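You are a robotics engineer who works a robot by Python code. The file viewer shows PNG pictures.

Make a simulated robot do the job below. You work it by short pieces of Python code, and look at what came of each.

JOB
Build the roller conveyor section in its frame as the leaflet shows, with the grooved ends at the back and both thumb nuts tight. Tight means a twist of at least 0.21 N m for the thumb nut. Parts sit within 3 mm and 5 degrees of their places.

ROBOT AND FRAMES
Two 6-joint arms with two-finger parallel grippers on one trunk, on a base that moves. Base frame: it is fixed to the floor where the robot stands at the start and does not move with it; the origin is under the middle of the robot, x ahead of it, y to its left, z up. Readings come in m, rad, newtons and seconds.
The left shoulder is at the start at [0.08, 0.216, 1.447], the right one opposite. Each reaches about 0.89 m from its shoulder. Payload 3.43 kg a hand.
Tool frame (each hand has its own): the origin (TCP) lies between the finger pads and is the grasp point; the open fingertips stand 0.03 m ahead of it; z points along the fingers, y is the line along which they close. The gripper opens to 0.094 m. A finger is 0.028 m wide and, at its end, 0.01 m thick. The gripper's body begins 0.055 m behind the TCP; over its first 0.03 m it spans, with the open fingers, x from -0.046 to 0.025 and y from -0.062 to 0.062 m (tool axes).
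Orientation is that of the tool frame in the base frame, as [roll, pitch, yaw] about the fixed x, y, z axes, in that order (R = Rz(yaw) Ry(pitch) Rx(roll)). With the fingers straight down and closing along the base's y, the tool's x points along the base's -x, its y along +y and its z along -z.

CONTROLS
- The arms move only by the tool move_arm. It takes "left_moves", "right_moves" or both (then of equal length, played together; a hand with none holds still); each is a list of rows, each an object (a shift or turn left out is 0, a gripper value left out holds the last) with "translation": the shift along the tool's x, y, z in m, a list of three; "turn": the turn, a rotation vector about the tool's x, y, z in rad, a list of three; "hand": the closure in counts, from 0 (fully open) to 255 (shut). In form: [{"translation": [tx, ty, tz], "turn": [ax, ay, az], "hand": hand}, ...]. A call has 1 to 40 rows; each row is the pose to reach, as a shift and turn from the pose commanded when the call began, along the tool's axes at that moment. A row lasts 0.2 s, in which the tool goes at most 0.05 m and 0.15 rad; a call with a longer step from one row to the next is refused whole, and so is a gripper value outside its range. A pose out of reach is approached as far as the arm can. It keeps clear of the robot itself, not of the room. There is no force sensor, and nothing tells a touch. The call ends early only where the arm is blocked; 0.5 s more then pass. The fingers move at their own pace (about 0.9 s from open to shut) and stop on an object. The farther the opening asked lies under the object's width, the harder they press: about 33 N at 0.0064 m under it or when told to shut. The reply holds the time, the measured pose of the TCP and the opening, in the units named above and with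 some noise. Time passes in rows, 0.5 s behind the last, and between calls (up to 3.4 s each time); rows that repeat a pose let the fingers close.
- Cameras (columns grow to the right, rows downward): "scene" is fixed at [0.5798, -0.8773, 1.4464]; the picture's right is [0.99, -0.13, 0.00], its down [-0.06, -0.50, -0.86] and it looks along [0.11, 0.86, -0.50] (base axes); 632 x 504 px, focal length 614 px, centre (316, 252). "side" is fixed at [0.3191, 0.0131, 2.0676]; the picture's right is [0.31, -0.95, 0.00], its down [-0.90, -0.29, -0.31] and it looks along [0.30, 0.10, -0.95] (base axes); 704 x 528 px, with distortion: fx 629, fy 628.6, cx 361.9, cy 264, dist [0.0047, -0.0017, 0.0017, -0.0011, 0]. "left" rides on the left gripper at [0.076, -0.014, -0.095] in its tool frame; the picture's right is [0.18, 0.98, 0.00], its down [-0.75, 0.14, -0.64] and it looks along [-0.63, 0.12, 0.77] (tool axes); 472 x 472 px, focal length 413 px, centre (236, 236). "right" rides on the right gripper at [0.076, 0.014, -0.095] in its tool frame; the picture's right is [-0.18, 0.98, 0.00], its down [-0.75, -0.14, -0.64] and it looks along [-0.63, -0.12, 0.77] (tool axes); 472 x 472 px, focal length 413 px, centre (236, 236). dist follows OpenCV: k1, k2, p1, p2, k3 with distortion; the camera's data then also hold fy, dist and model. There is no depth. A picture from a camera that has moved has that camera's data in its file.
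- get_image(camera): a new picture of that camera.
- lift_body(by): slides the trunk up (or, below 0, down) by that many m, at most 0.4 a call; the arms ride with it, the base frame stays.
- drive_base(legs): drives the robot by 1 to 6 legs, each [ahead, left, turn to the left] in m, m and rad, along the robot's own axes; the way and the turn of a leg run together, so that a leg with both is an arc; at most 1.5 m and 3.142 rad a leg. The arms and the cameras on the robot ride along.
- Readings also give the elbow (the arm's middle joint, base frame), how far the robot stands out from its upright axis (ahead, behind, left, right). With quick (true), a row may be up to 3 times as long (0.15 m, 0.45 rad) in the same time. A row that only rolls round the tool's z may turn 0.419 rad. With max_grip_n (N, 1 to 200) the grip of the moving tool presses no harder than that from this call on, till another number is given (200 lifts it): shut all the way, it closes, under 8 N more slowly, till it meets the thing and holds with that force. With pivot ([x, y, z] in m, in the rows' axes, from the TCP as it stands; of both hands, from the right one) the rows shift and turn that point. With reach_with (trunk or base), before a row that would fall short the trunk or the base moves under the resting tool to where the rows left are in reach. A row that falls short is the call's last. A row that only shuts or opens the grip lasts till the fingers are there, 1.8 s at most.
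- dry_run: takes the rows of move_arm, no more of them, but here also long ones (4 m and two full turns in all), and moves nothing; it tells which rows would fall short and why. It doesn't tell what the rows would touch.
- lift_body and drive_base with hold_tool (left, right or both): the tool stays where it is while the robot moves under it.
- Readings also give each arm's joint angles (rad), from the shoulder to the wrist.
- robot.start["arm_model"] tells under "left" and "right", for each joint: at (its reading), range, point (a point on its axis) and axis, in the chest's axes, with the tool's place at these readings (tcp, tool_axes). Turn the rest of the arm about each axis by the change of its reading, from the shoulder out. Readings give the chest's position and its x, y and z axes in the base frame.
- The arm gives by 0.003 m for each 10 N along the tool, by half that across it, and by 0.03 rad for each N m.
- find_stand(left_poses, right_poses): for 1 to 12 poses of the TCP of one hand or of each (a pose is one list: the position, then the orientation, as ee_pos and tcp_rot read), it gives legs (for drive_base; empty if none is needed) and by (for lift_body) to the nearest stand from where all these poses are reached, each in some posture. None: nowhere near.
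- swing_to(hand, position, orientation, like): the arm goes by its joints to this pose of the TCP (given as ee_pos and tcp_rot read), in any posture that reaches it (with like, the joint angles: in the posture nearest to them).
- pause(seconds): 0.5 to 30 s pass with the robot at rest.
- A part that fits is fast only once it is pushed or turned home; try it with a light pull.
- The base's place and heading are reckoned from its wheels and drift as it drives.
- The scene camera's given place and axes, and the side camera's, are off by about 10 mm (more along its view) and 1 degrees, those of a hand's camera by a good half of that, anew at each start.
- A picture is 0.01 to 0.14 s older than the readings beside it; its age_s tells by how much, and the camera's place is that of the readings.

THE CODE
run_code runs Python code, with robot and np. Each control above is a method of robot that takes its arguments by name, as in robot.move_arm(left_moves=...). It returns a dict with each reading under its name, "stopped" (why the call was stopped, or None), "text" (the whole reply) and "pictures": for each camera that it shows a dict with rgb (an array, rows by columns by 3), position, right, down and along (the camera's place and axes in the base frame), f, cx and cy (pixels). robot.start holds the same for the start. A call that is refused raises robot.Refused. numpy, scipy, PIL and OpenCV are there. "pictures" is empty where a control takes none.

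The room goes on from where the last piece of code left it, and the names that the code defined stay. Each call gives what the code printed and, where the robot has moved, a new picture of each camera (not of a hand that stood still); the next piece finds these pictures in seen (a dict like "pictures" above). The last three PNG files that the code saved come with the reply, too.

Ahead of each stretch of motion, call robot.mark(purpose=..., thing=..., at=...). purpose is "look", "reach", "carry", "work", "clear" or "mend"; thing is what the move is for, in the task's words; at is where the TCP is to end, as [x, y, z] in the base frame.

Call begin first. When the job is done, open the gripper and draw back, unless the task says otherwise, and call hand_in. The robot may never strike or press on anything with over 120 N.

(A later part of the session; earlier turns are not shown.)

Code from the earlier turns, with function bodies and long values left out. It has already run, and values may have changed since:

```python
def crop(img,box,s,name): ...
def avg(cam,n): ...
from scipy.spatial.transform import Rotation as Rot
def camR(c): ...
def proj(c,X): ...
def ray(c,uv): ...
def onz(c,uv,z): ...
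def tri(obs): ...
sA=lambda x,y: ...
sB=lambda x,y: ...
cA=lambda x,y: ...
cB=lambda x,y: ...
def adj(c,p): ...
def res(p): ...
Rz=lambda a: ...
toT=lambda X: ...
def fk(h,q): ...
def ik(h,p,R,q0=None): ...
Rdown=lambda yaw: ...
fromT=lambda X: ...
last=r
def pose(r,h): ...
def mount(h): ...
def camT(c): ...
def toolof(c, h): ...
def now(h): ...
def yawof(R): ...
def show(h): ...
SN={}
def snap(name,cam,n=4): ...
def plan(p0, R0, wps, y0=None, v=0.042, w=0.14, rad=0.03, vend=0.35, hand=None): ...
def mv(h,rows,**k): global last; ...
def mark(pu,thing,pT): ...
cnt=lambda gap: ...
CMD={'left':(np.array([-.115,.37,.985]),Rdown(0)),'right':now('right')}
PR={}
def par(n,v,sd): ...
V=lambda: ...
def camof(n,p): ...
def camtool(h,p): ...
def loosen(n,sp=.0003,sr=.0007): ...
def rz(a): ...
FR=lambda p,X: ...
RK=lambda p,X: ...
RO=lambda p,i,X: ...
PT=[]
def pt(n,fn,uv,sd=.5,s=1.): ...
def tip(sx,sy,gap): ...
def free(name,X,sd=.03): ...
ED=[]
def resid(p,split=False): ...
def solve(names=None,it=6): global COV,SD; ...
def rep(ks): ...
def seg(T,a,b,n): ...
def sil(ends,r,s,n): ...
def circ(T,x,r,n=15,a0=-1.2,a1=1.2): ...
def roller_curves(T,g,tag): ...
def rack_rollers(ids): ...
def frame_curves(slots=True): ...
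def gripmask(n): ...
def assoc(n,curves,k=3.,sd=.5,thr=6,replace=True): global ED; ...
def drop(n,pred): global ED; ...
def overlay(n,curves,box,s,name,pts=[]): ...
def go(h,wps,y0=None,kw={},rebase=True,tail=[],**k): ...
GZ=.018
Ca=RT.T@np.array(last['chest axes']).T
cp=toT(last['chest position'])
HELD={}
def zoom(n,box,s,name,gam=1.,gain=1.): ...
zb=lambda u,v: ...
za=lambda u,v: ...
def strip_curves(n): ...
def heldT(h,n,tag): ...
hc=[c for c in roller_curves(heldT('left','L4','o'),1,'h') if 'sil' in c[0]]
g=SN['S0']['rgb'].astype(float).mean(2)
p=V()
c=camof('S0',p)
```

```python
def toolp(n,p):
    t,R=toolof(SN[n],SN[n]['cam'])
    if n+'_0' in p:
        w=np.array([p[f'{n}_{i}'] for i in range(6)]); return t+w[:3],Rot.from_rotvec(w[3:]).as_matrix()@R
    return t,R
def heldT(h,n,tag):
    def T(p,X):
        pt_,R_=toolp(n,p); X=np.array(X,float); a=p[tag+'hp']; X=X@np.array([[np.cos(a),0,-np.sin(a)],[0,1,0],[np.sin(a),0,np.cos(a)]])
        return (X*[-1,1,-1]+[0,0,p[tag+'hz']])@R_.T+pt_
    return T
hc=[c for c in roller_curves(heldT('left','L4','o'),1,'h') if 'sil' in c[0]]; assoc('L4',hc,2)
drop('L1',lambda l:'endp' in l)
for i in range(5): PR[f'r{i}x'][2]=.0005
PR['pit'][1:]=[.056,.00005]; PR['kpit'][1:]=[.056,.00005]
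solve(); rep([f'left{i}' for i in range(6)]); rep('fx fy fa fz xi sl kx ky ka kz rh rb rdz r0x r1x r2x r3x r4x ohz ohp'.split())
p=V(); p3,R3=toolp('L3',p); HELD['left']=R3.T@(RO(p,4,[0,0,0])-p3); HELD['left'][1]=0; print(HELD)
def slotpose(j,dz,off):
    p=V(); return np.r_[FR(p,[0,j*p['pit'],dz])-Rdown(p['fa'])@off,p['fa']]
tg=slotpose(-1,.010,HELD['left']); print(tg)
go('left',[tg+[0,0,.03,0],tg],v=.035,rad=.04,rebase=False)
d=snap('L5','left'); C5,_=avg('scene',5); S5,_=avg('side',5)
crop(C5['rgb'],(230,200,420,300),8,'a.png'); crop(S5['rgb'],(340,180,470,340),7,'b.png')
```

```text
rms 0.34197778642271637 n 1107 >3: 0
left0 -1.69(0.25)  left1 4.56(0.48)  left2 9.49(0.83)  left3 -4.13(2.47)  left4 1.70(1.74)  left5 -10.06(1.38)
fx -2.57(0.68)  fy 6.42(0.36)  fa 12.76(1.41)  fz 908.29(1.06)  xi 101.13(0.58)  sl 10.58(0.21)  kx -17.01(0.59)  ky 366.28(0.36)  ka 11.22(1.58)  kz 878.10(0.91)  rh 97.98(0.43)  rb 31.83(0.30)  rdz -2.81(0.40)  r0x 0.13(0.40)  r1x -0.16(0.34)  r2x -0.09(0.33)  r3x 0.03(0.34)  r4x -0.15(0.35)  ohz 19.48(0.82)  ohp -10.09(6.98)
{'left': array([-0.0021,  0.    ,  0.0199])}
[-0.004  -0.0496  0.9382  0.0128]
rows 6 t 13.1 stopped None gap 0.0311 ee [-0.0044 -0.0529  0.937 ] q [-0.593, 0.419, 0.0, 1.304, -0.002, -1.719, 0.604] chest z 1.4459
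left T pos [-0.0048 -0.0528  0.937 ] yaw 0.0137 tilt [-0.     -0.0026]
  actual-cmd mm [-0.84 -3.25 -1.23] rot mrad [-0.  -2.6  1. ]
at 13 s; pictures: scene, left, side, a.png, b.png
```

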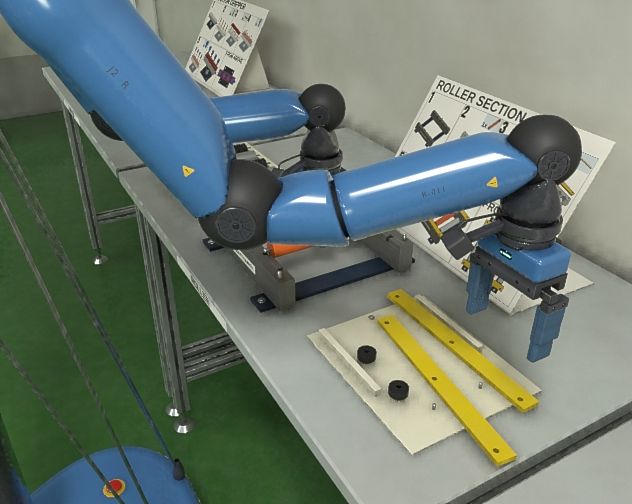

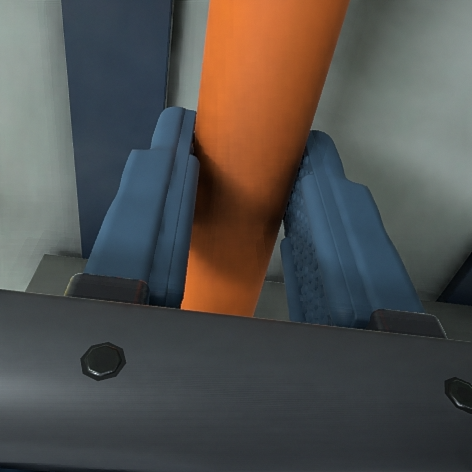

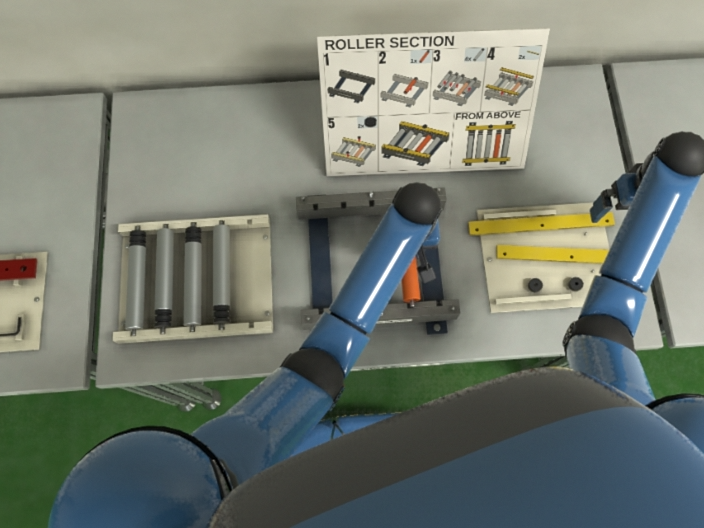

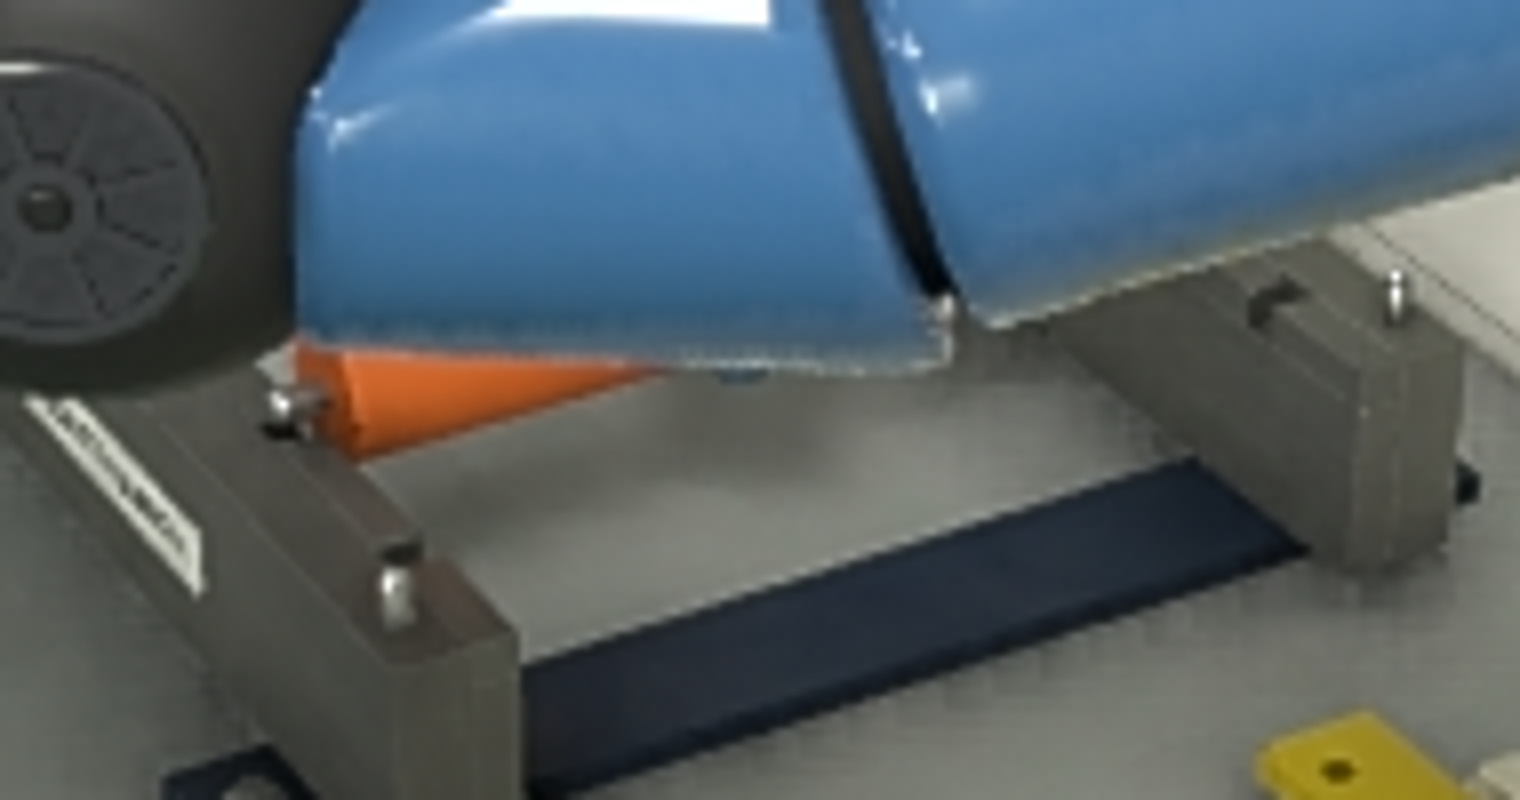

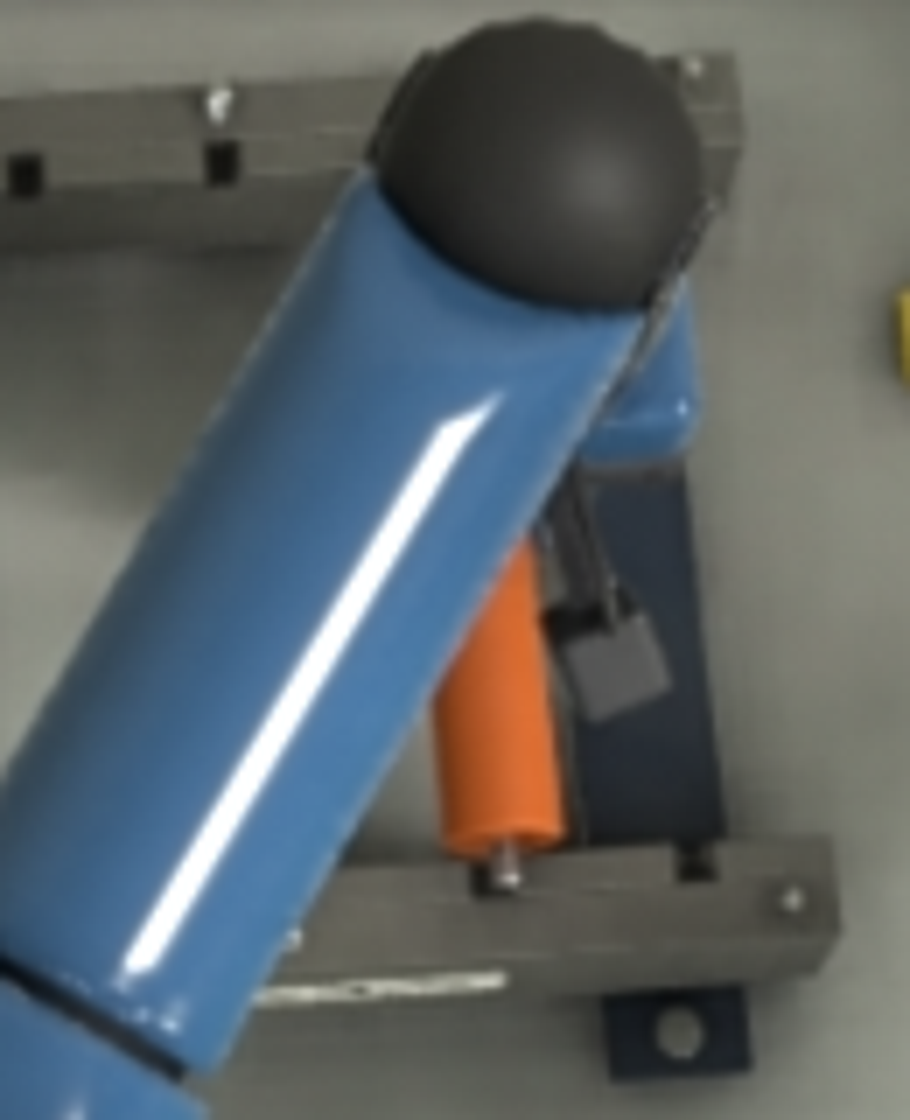

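```python
show('left'); show('right'); print(toolof(SN['L5'],'left')[0])
def heldcurves(h,off,R0=None):
    pa,Ra=now(h); T=lambda p,X:(np.array(X,float)*[-1,1,-1]+off)@Ra.T+pa
    cs=roller_curves(T,1,'h')
    for s in (1,-1): cs.append((f'ax{s}',sil(lambda p:T(p,[[-.1105,0,0],[.1105,0,0]]),lambda p:.004,s,10)))
    for s in (1,-1): cs.append((f'axe{s}',circ(T,lambda p,s=s:s*.1105,lambda p:.004,a0=-3.14,a1=3.14)))
    return cs
SN['C5']=dict(camT(C5),cam='scene'); SN['S5']=dict(camT(S5),cam='side')
cs=heldcurves('left',HELD['left'])+frame_curves()
overlay('C5',cs,(250,235,310,275),20,'a.png'); overlay('S5',cs,(390,275,450,320),20,'b.png'); overlay('L5',cs+strip_curves('L5'),(0,0,472,340),3.2,'c.png')
```

```text
left T pos [-0.0048 -0.0528  0.937 ] yaw 0.0137 tilt [-0.     -0.0026]
right T pos [ 0.0289 -0.4554  0.9992] yaw 0.0003 tilt [0.0009 0.0025]
[-0.0048 -0.0528  0.937 ]
at 13 s; pictures: a.png, b.png, c.png
```

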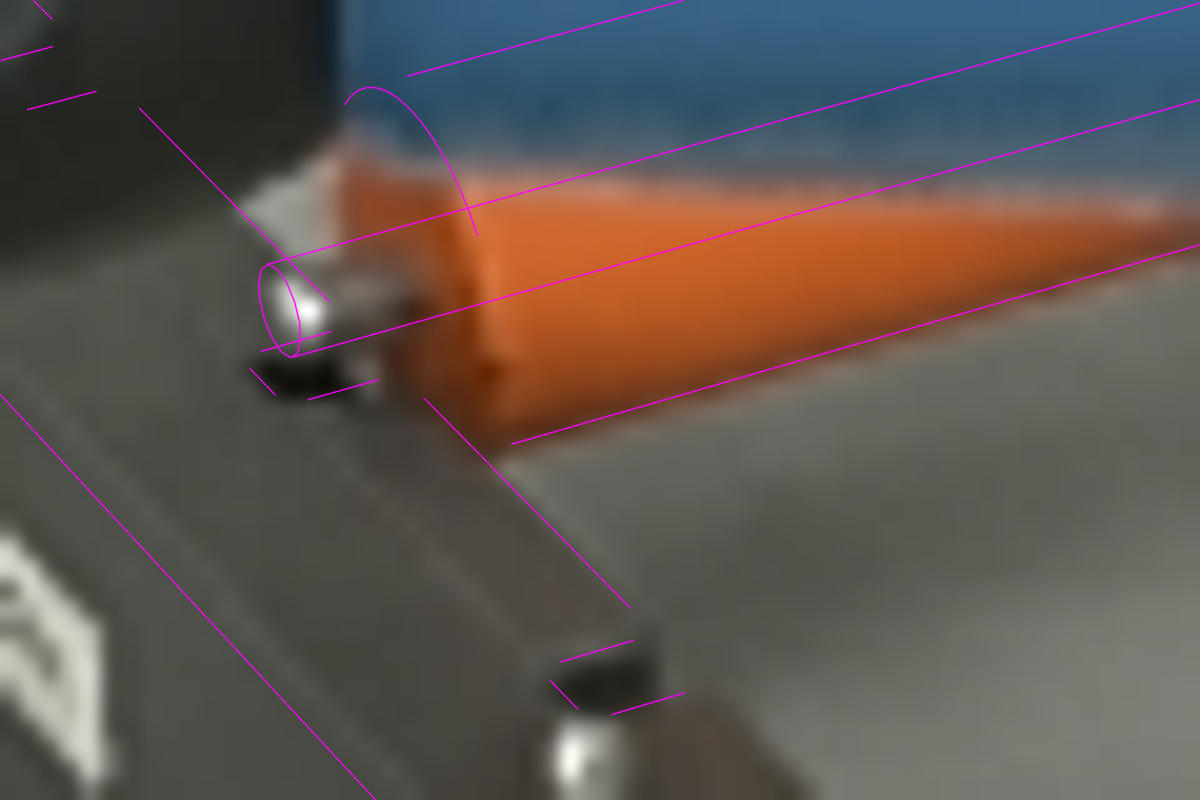

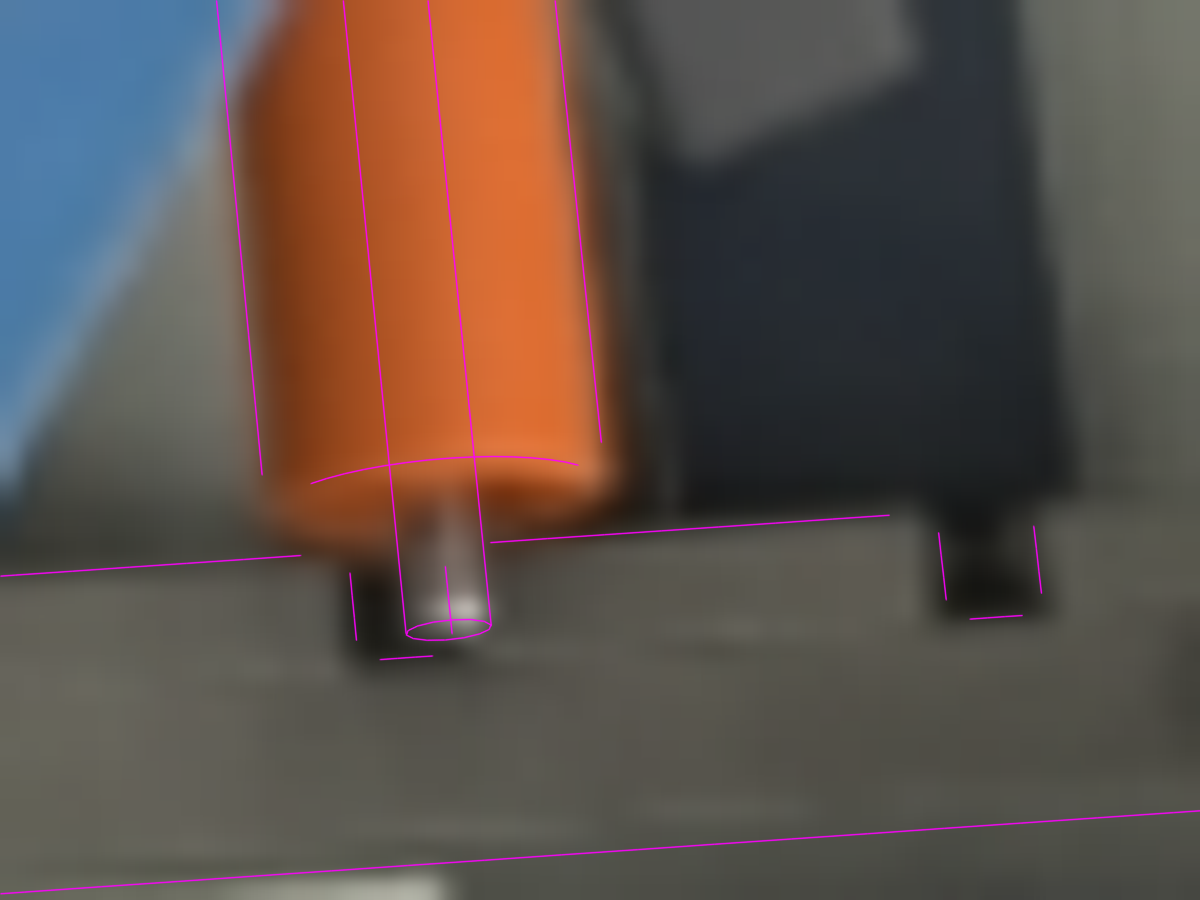

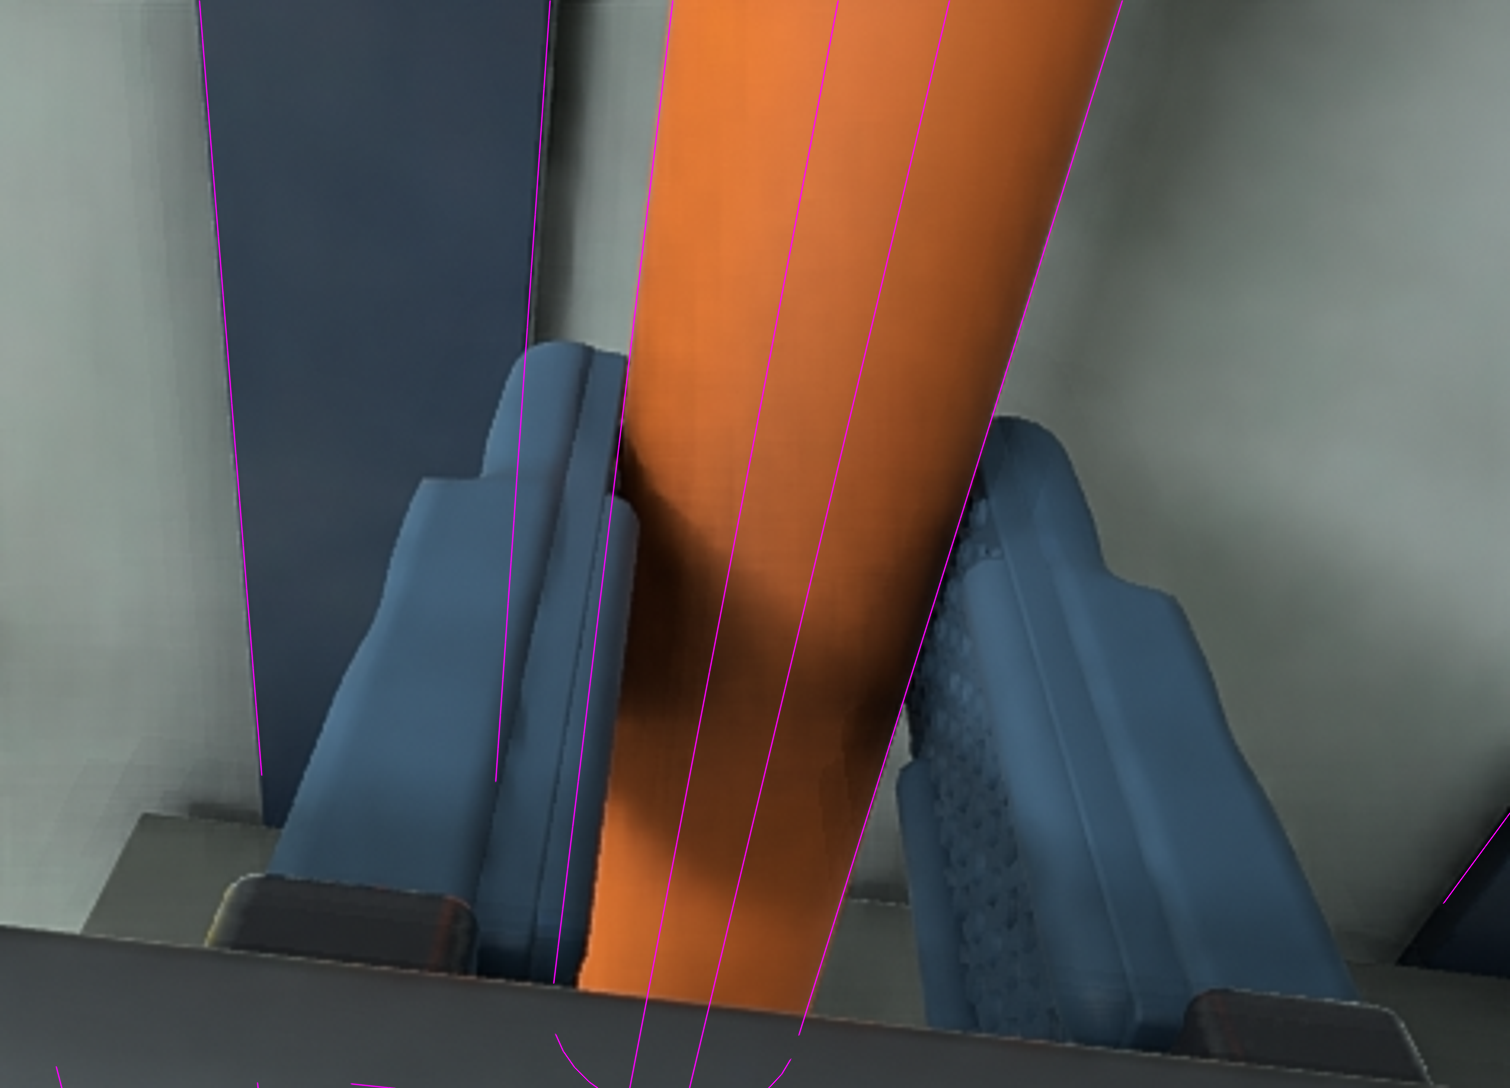

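```python
def fkT(h,r):
    pf,Rf=fk(h,r[h+'_joint angles']); return Ca@pf+cp,Ca@Rf
print('fk',fkT('left',last)[0])
last=robot.pause(seconds=0.8); print(last['time_s'],last['left_joint angles'],toT(last['left_ee_pos']),fkT('left',last)[0]); show('left'); show('right'); print(CMD['left'][0])
```

```text
fk [-0.0048 -0.0521  0.9368]
13.9 [-0.593, 0.419, 0.0, 1.304, -0.002, -1.719, 0.604] [-0.0042 -0.053   0.937 ] [-0.0048 -0.0521  0.9368]
left T pos [-0.0046 -0.0529  0.937 ] yaw 0.0136 tilt [ 0.0005 -0.0019]
right T pos [ 0.0292 -0.4555  0.9991] yaw 0.0003 tilt [0.001  0.0026]
[-0.004  -0.0496  0.9382]
at 14 s; pictures: scene, side
```

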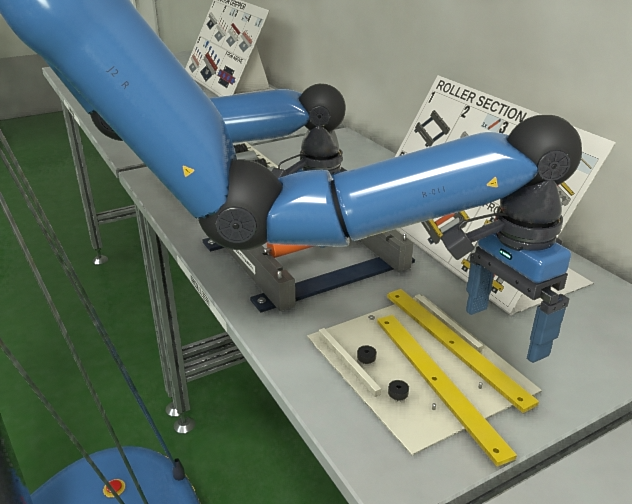

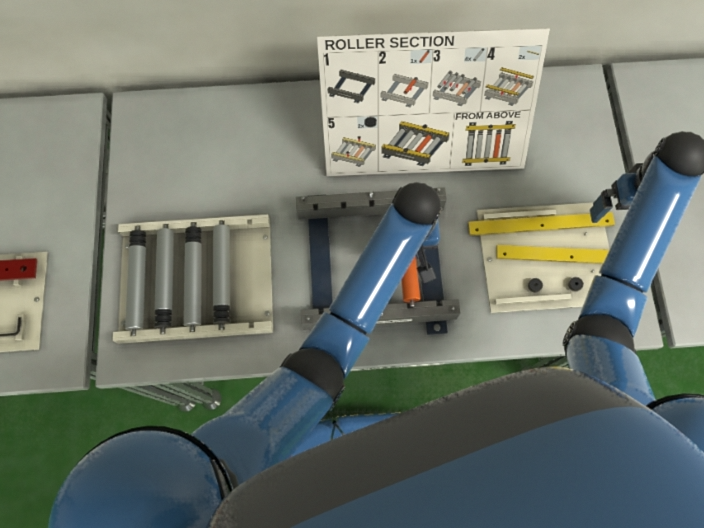

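```python
CMD['left']=now('left'); tg=slotpose(-1,.0055,HELD['left']); print(tg)
go('left',[tg],v=.004,rebase=False)
```

```text
[-0.004  -0.0496  0.9337  0.0128]
rows 3 t 15.0 stopped None gap 0.0311 ee [-0.0015 -0.0477  0.9325] q [-0.585, 0.417, 0.0, 1.295, -0.002, -1.709, 0.595] chest z 1.4462
left T pos [-0.0023 -0.0489  0.9326] yaw 0.0145 tilt [ 0.0023 -0.0023]
  actual-cmd mm [ 1.7   0.74 -1.11] rot mrad [ 2.3 -2.3  1.8]
at 15 s; pictures: scene, left, side
```

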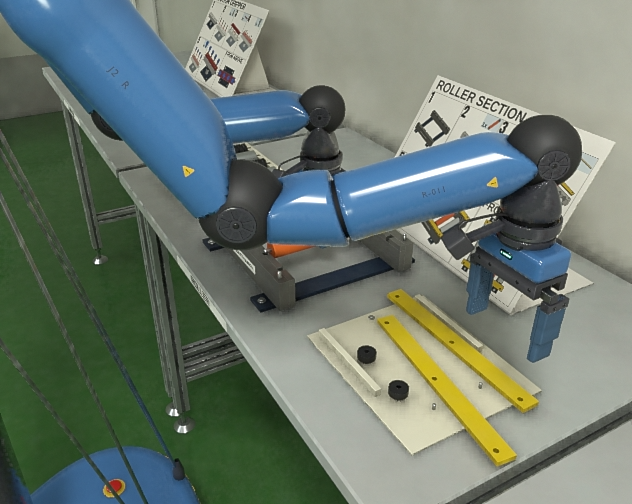

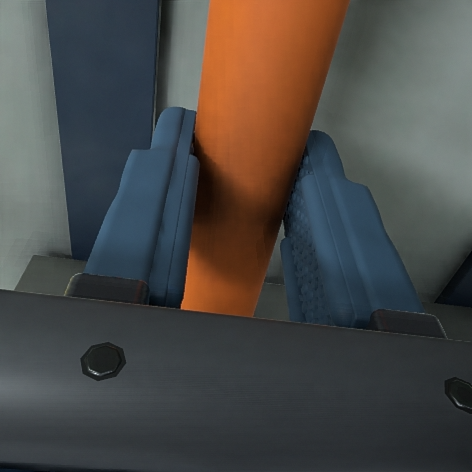

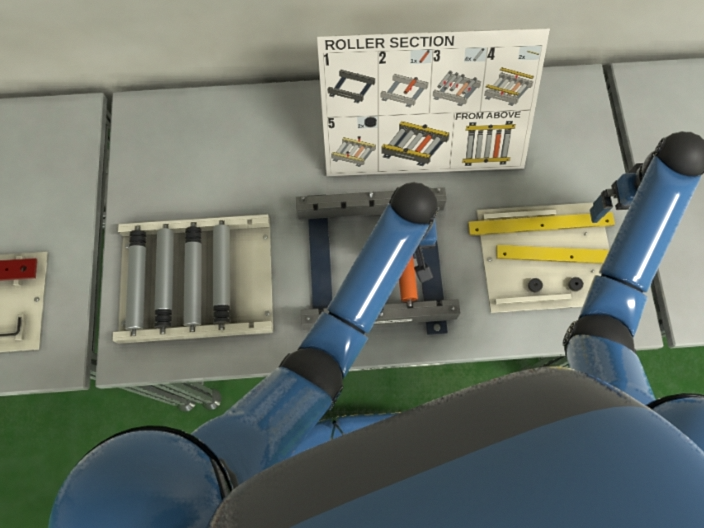

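```python
CMD['left']=now('left'); tg=slotpose(-1,-.0045,HELD['left']); print(tg)
go('left',[tg+[0,0,.009,0],tg],v=.003,rad=.001,rebase=False)
d=snap('L6','left',2); C5,_=avg('scene',4); S5,_=avg('side',4)
SN['C5']=dict(camT(C5),cam='scene'); SN['S5']=dict(camT(S5),cam='side')
cs=heldcurves('left',HELD['left'])+frame_curves()
overlay('C5',cs,(250,235,310,275),16,'a.png'); overlay('S5',cs,(390,275,450,320),16,'b.png'); overlay('L6',cs+strip_curves('L6'),(0,0,472,340),2.5,'c.png')
```

```text
[-0.004  -0.0496  0.9237  0.0128]
rows 5 t 16.6 stopped None gap 0.0311 ee [-0.0039 -0.0487  0.9247] q [-0.583, 0.41, 0.0, 1.279, 0.005, -1.686, 0.59] chest z 1.4462
left T pos [-0.0041 -0.049   0.924 ] yaw 0.0078 tilt [-0.005   0.0012]
  actual-cmd mm [-0.15  0.62  0.31] rot mrad [-5.   1.2 -5. ]
at 17 s; pictures: scene, left, side, a.png, b.png, c.png
```

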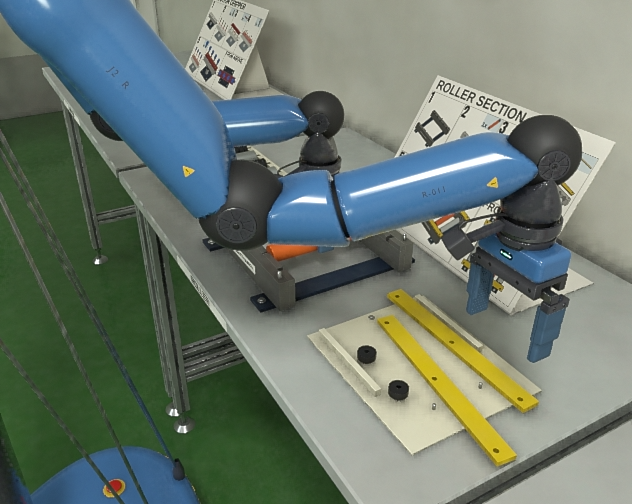

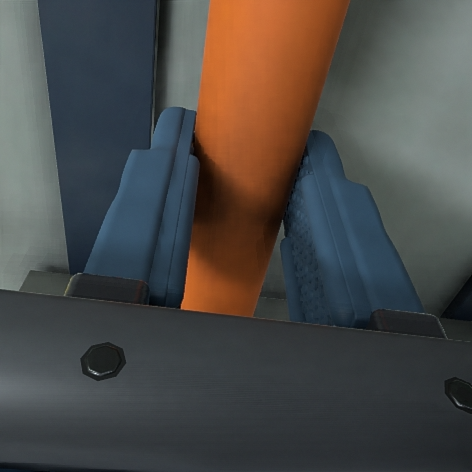

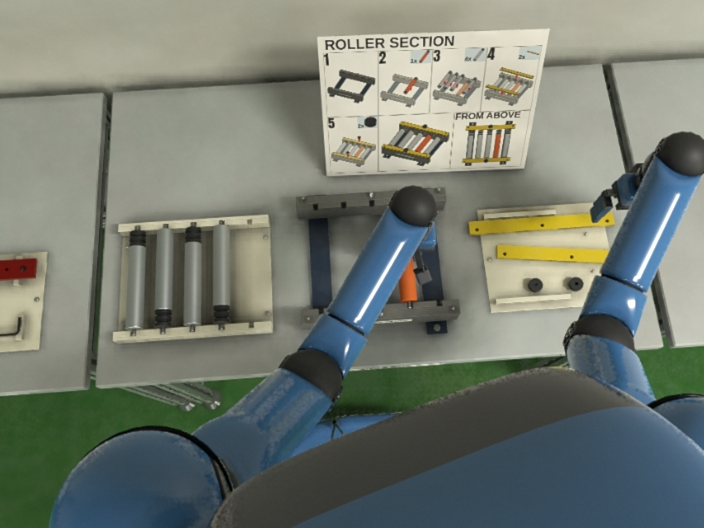

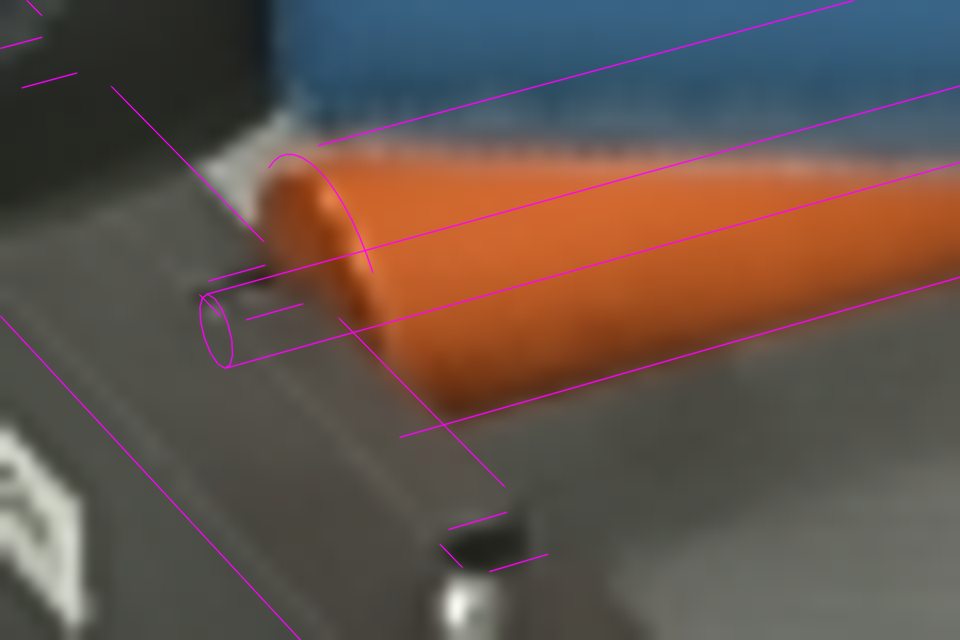

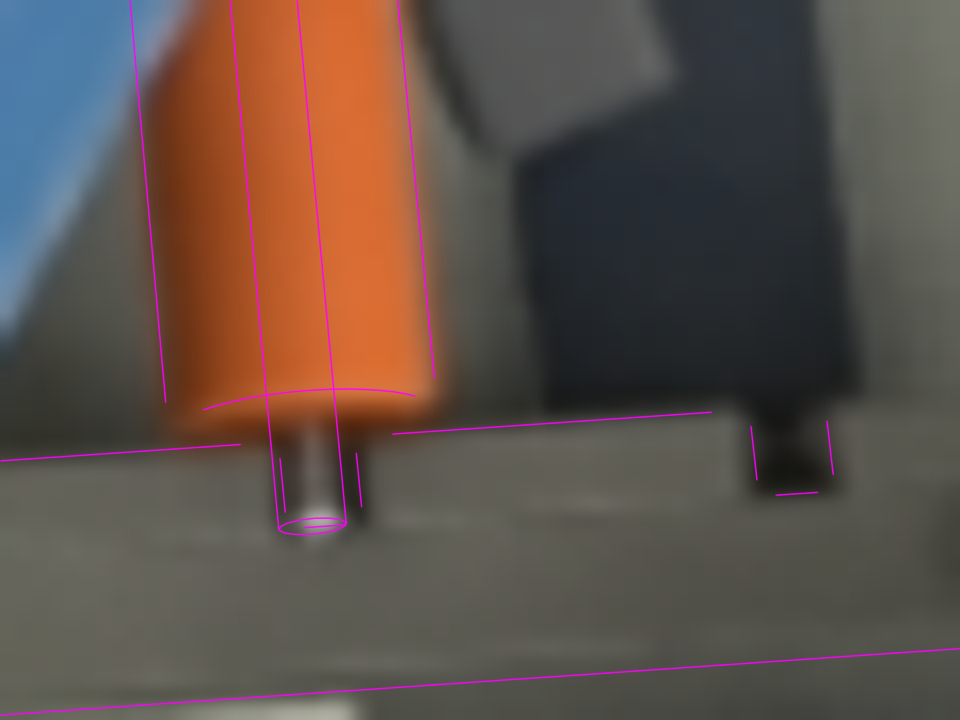

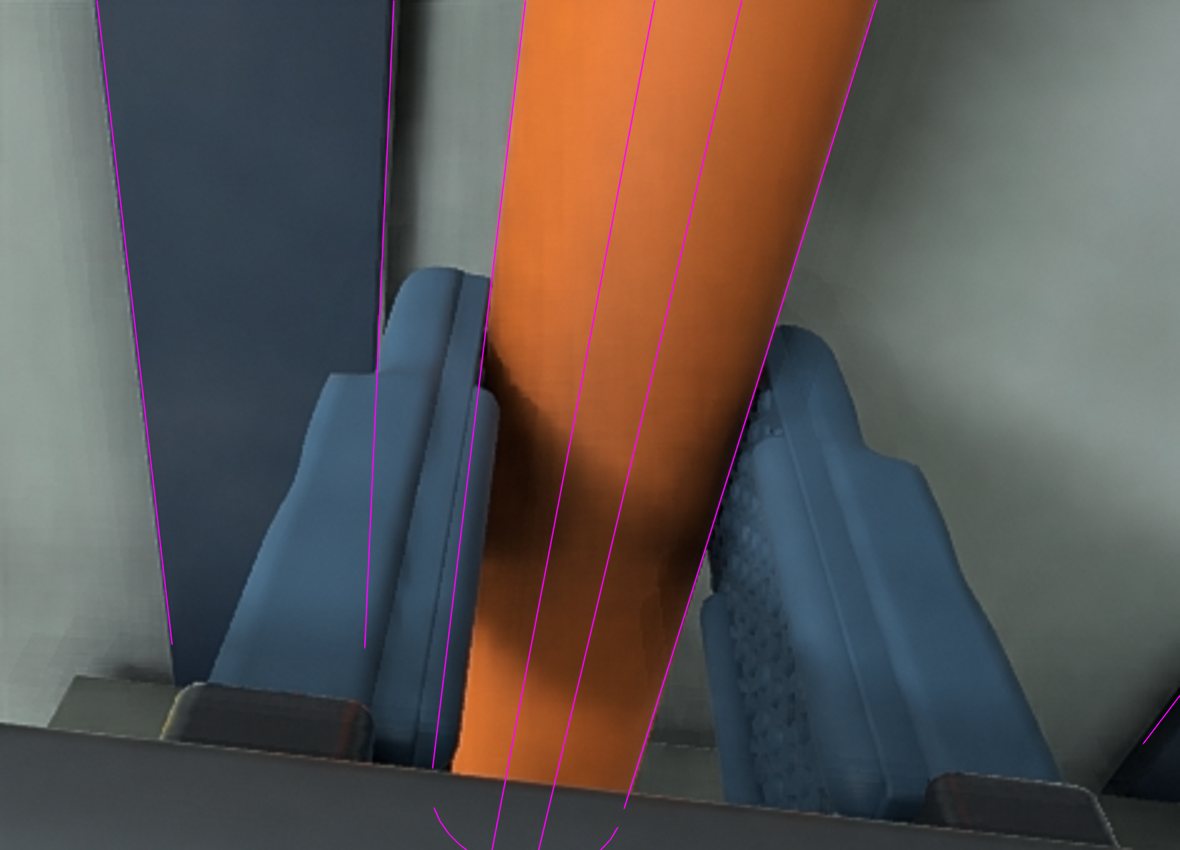

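```python
LOG=[]
def go(h,wps,y0=None,kw={},head=[],tail=[],fix=False,**k):
    # CMD follows the commands; fix=True first takes the measured position as the commanded one
    p,R=CMD[h]
    if fix: p=now(h)[0]
    if y0 is None: y0=YAW[h]
    rows=[{'hand':int(hv)} for hv in head]+plan(p,R,wps,y0=y0,**k)
    for hv in tail: rows.append(dict(rows[-1],hand=int(hv)))
    mv(h,rows,**kw)
    CMD[h]=(np.array(wps[-1][:3],float),Rdown(wps[-1][3])); YAW[h]=wps[-1][3]; pa,Ra=show(h)
    e=np.r_[(pa-CMD[h][0])*1e3,Rot.from_matrix(Ra@CMD[h][1].T).as_rotvec()*1e3]; LOG.append((h,fix,CMD[h][0],e))
    print('  actual-cmd mm',np.round(e[:3],2),'rot mrad',np.round(e[3:],1)); return pa,Ra
YAW={'left':.0094,'right':0.}
pa,_=now('left'); CMD['left']=(pa+[0,.0015,.001],Rot.from_rotvec([-.004,.0035,0]).as_matrix()@Rdown(.0094))
mark('clear','orange roller',(pa[0],pa[1],.965))
mv('left',[{'hand':cnt(.048)}])
p=V(); c=RO(p,3,[0,0,0]); ya=p['ka']; q0=CMD['left'][0]
mark('reach','grey roller',(c[0],c[1],c[2]+GZ))
go('left',[(q0[0],q0[1],.968,ya),(c[0],c[1],.968,ya),(c[0],c[1],c[2]+GZ,ya)],rad=.03,v=.04,vend=.25)
d=snap('L7','left',2); overlay('L7',rack_rollers(range(4)),(0,0,472,340),2.5,'a.png')
S5,_=avg('side',3); SN['S5']=dict(camT(S5),cam='side')
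def placed(js): return sum([roller_curves(lambda p,X,j=j:FR(p,np.array(X,float)+[0,j*p['pit'],-.0049]),1,f'p{j}') for j in js],[])
overlay('S5',placed([-1])+frame_curves(),(285,180,470,350),7,'b.png')
```

```text
rows 1 t 17.6 stopped None gap 0.0483 ee [-0.0056 -0.0472  0.9244] q [-0.583, 0.407, 0.0, 1.283, 0.003, -1.688, 0.588] chest z 1.4462
rows 14 t 21.5 stopped None gap 0.0483 ee [-0.0171  0.3099  0.8925] q [0.204, 0.155, 0.0, 1.541, 0.003, -1.698, -0.197] chest z 1.4462
left T pos [-0.0171  0.3088  0.8921] yaw 0.0085 tilt [-0.0064  0.0006]
  actual-cmd mm [-0.71 -2.2  -1.23] rot mrad [-6.4  0.6 -2.7]
at 22 s; pictures: scene, left, side, a.png, b.png
```

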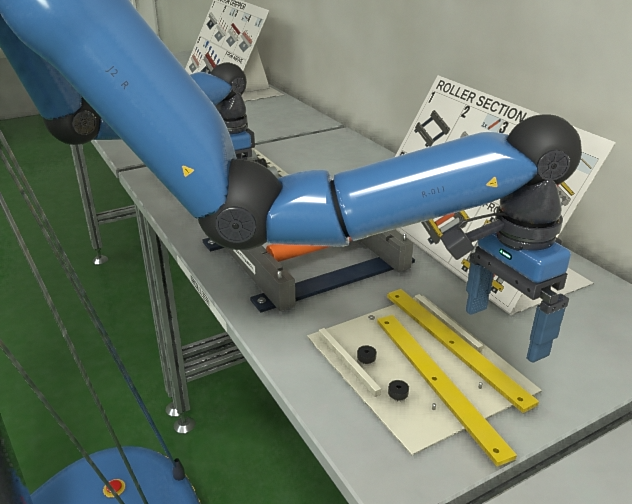

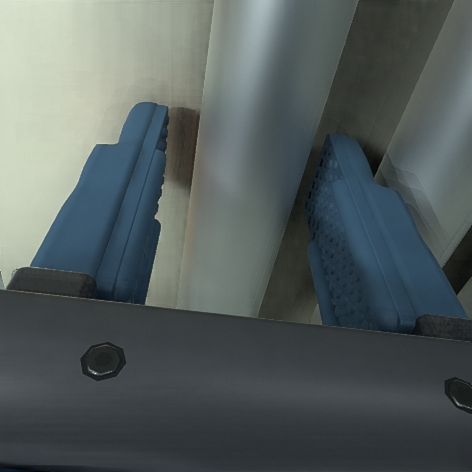

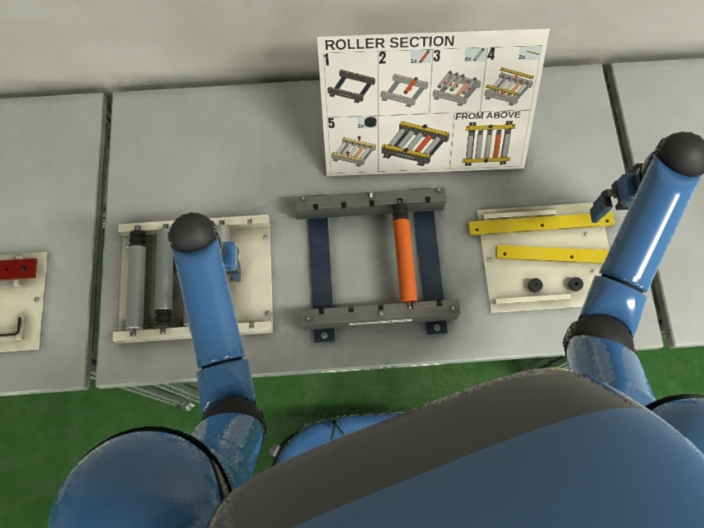

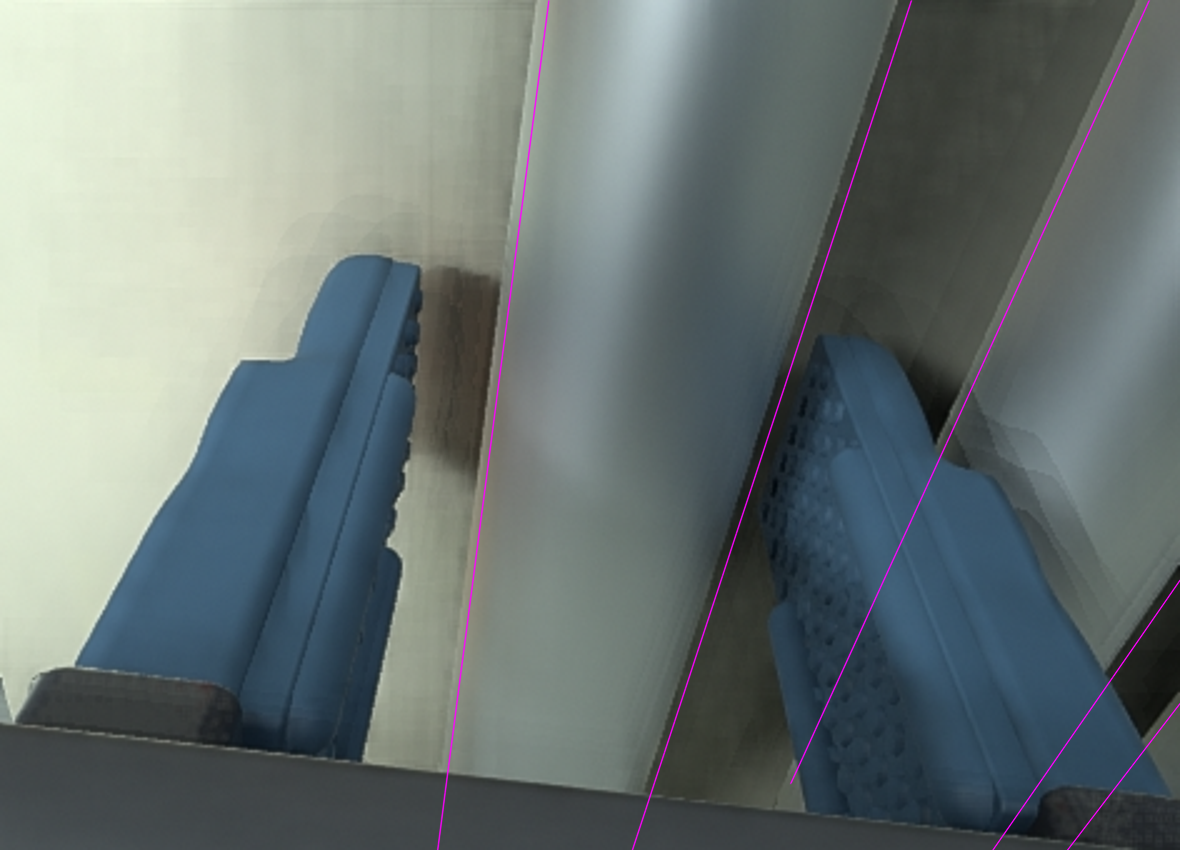

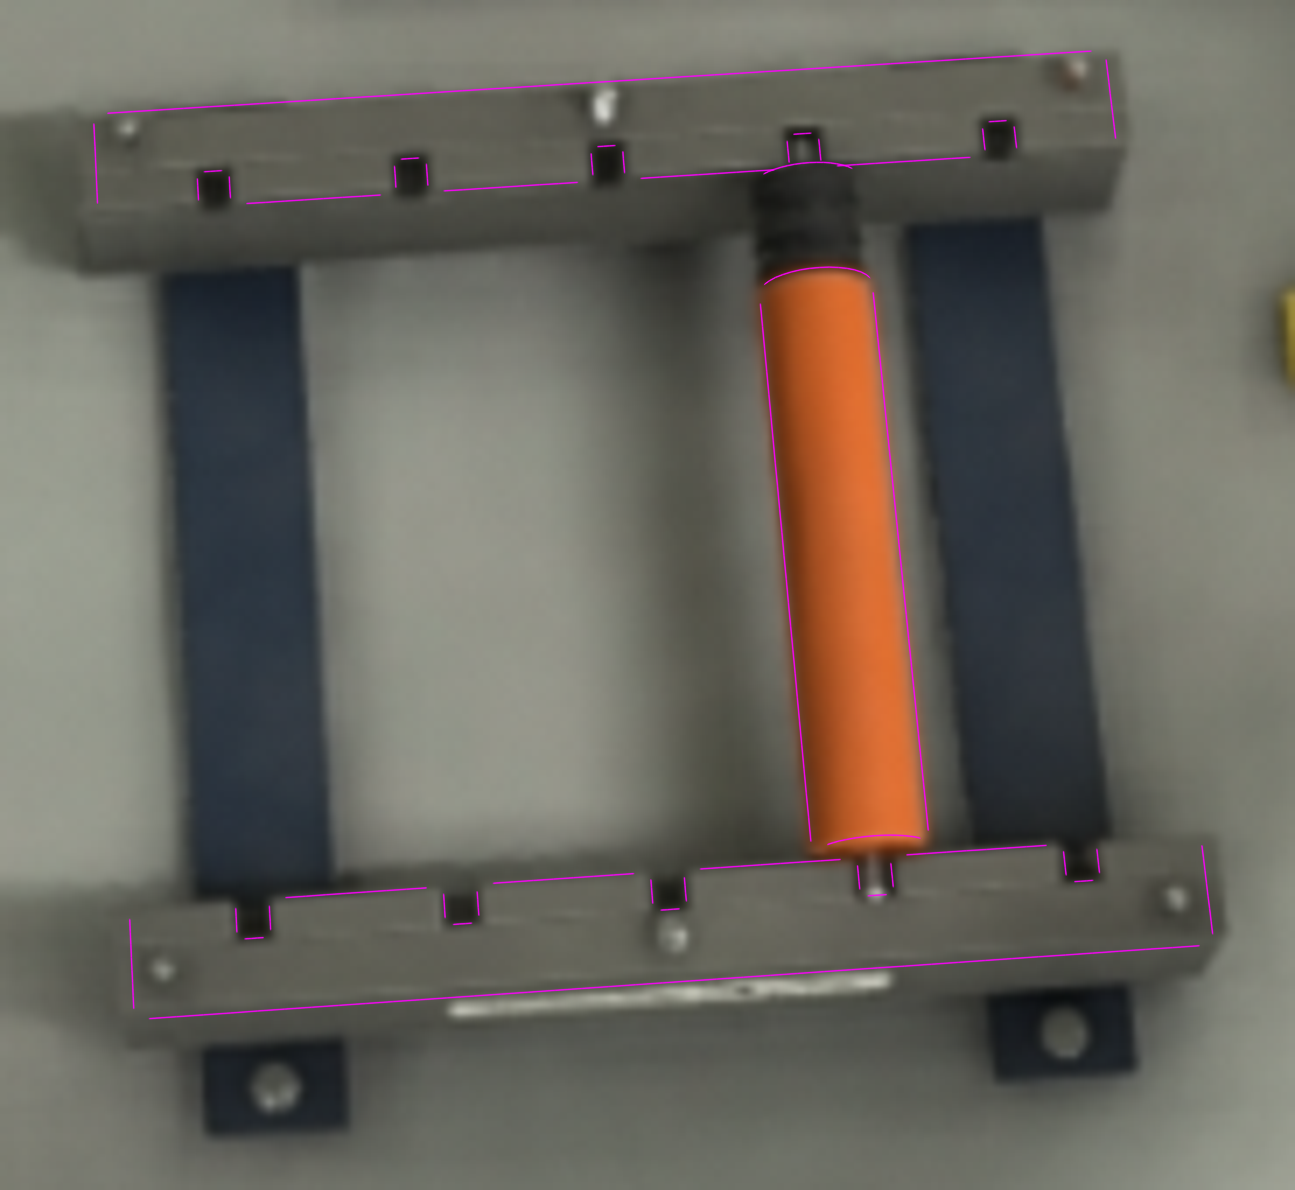

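```python
mv('left',[{'hand':255}]); d=snap('L8','left',2)
p=V(); p3,R3=toolof(SN['L8'],'left'); show('left'); off=R3.T@(RO(p,3,[0,0,0])-p3); print(off); off[1]=0; HELD['left']=off
def slotpose(j,dz,off,rev=False):
    p=V(); ya=p['fa']-np.pi*rev; return np.r_[FR(p,[0,j*p['pit'],dz])-Rdown(ya)@off,ya]
tg=slotpose(-2,.012,off,True); print(tg); q0=CMD['left'][0]; ya=YAW['left']
mark('carry','grey roller to slot 5',slotpose(-2,-.0045,off,True))
wps=[(q0[0],q0[1],.976,ya),(tg[0],tg[1],.976,tg[3]),tg]
rows=plan(*CMD['left'],wps,y0=ya,rad=.025,w=.28,v=.04,vend=.25); print(robot.dry_run(left_moves=rows)['text'])
try: go('left',wps,rad=.025,w=.28,v=.04,vend=.25)
except robot.Refused as e:
    print('refused',e); go('left',wps,rad=.025,w=.145,v=.04,vend=.25)
def check(tag,off,j,js):
    d=snap(tag,'left',3); C5,_=avg('scene',3); S5,_=avg('side',4)
    SN['C5']=dict(camT(C5),cam='scene'); SN['S5']=dict(camT(S5),cam='side')
    cs=heldcurves('left',off)+frame_curves()+placed(js); p=V()
    u=proj(camof('C5',p),FR(p,[0,j*p['pit'],0]))[0].astype(int); overlay('C5',cs,(u[0]-80,u[1]-45,u[0]+80,u[1]+45),9,'a.png')
    u=proj(camof('S5',p),FR(p,[0,j*p['pit'],0]))[0].astype(int); overlay('S5',cs,(u[0]-45,u[1]-70,u[0]+45,u[1]+70),9,'b.png'); overlay(tag,cs+strip_curves(tag),(0,0,472,340),3,'c.png')
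check('L9',off,-2,[-1])
```

```text
rows 1 t 22.5 stopped None gap 0.0313 ee [-0.0162  0.3091  0.8915] q [0.204, 0.155, 0.0, 1.539, 0.003, -1.695, -0.199] chest z 1.4462
left T pos [-0.0162  0.3094  0.8908] yaw 0.0077 tilt [-0.0045  0.0025]
[0.0001 0.0017 0.0155]
[-0.0012 -0.1055  0.9358 -3.1288]
every row is in reach
refused row 3 steps farther than a row can; nothing moved
rows 26 t 28.2 stopped None gap 0.0313 ee [-0.0008 -0.1074  0.9369] q [-0.677, 0.538, 0.0, 1.108, -0.002, -1.648, -2.449] chest z 1.4462
left T pos [-0.0003 -0.1083  0.9356] yaw -3.1222 tilt [ 0.0027 -0.0006]
  actual-cmd mm [ 0.95 -2.77 -0.23] rot mrad [ 2.7 -0.7  6.6]
at 28 s; pictures: scene, left, side, a.png, b.png, c.png
```

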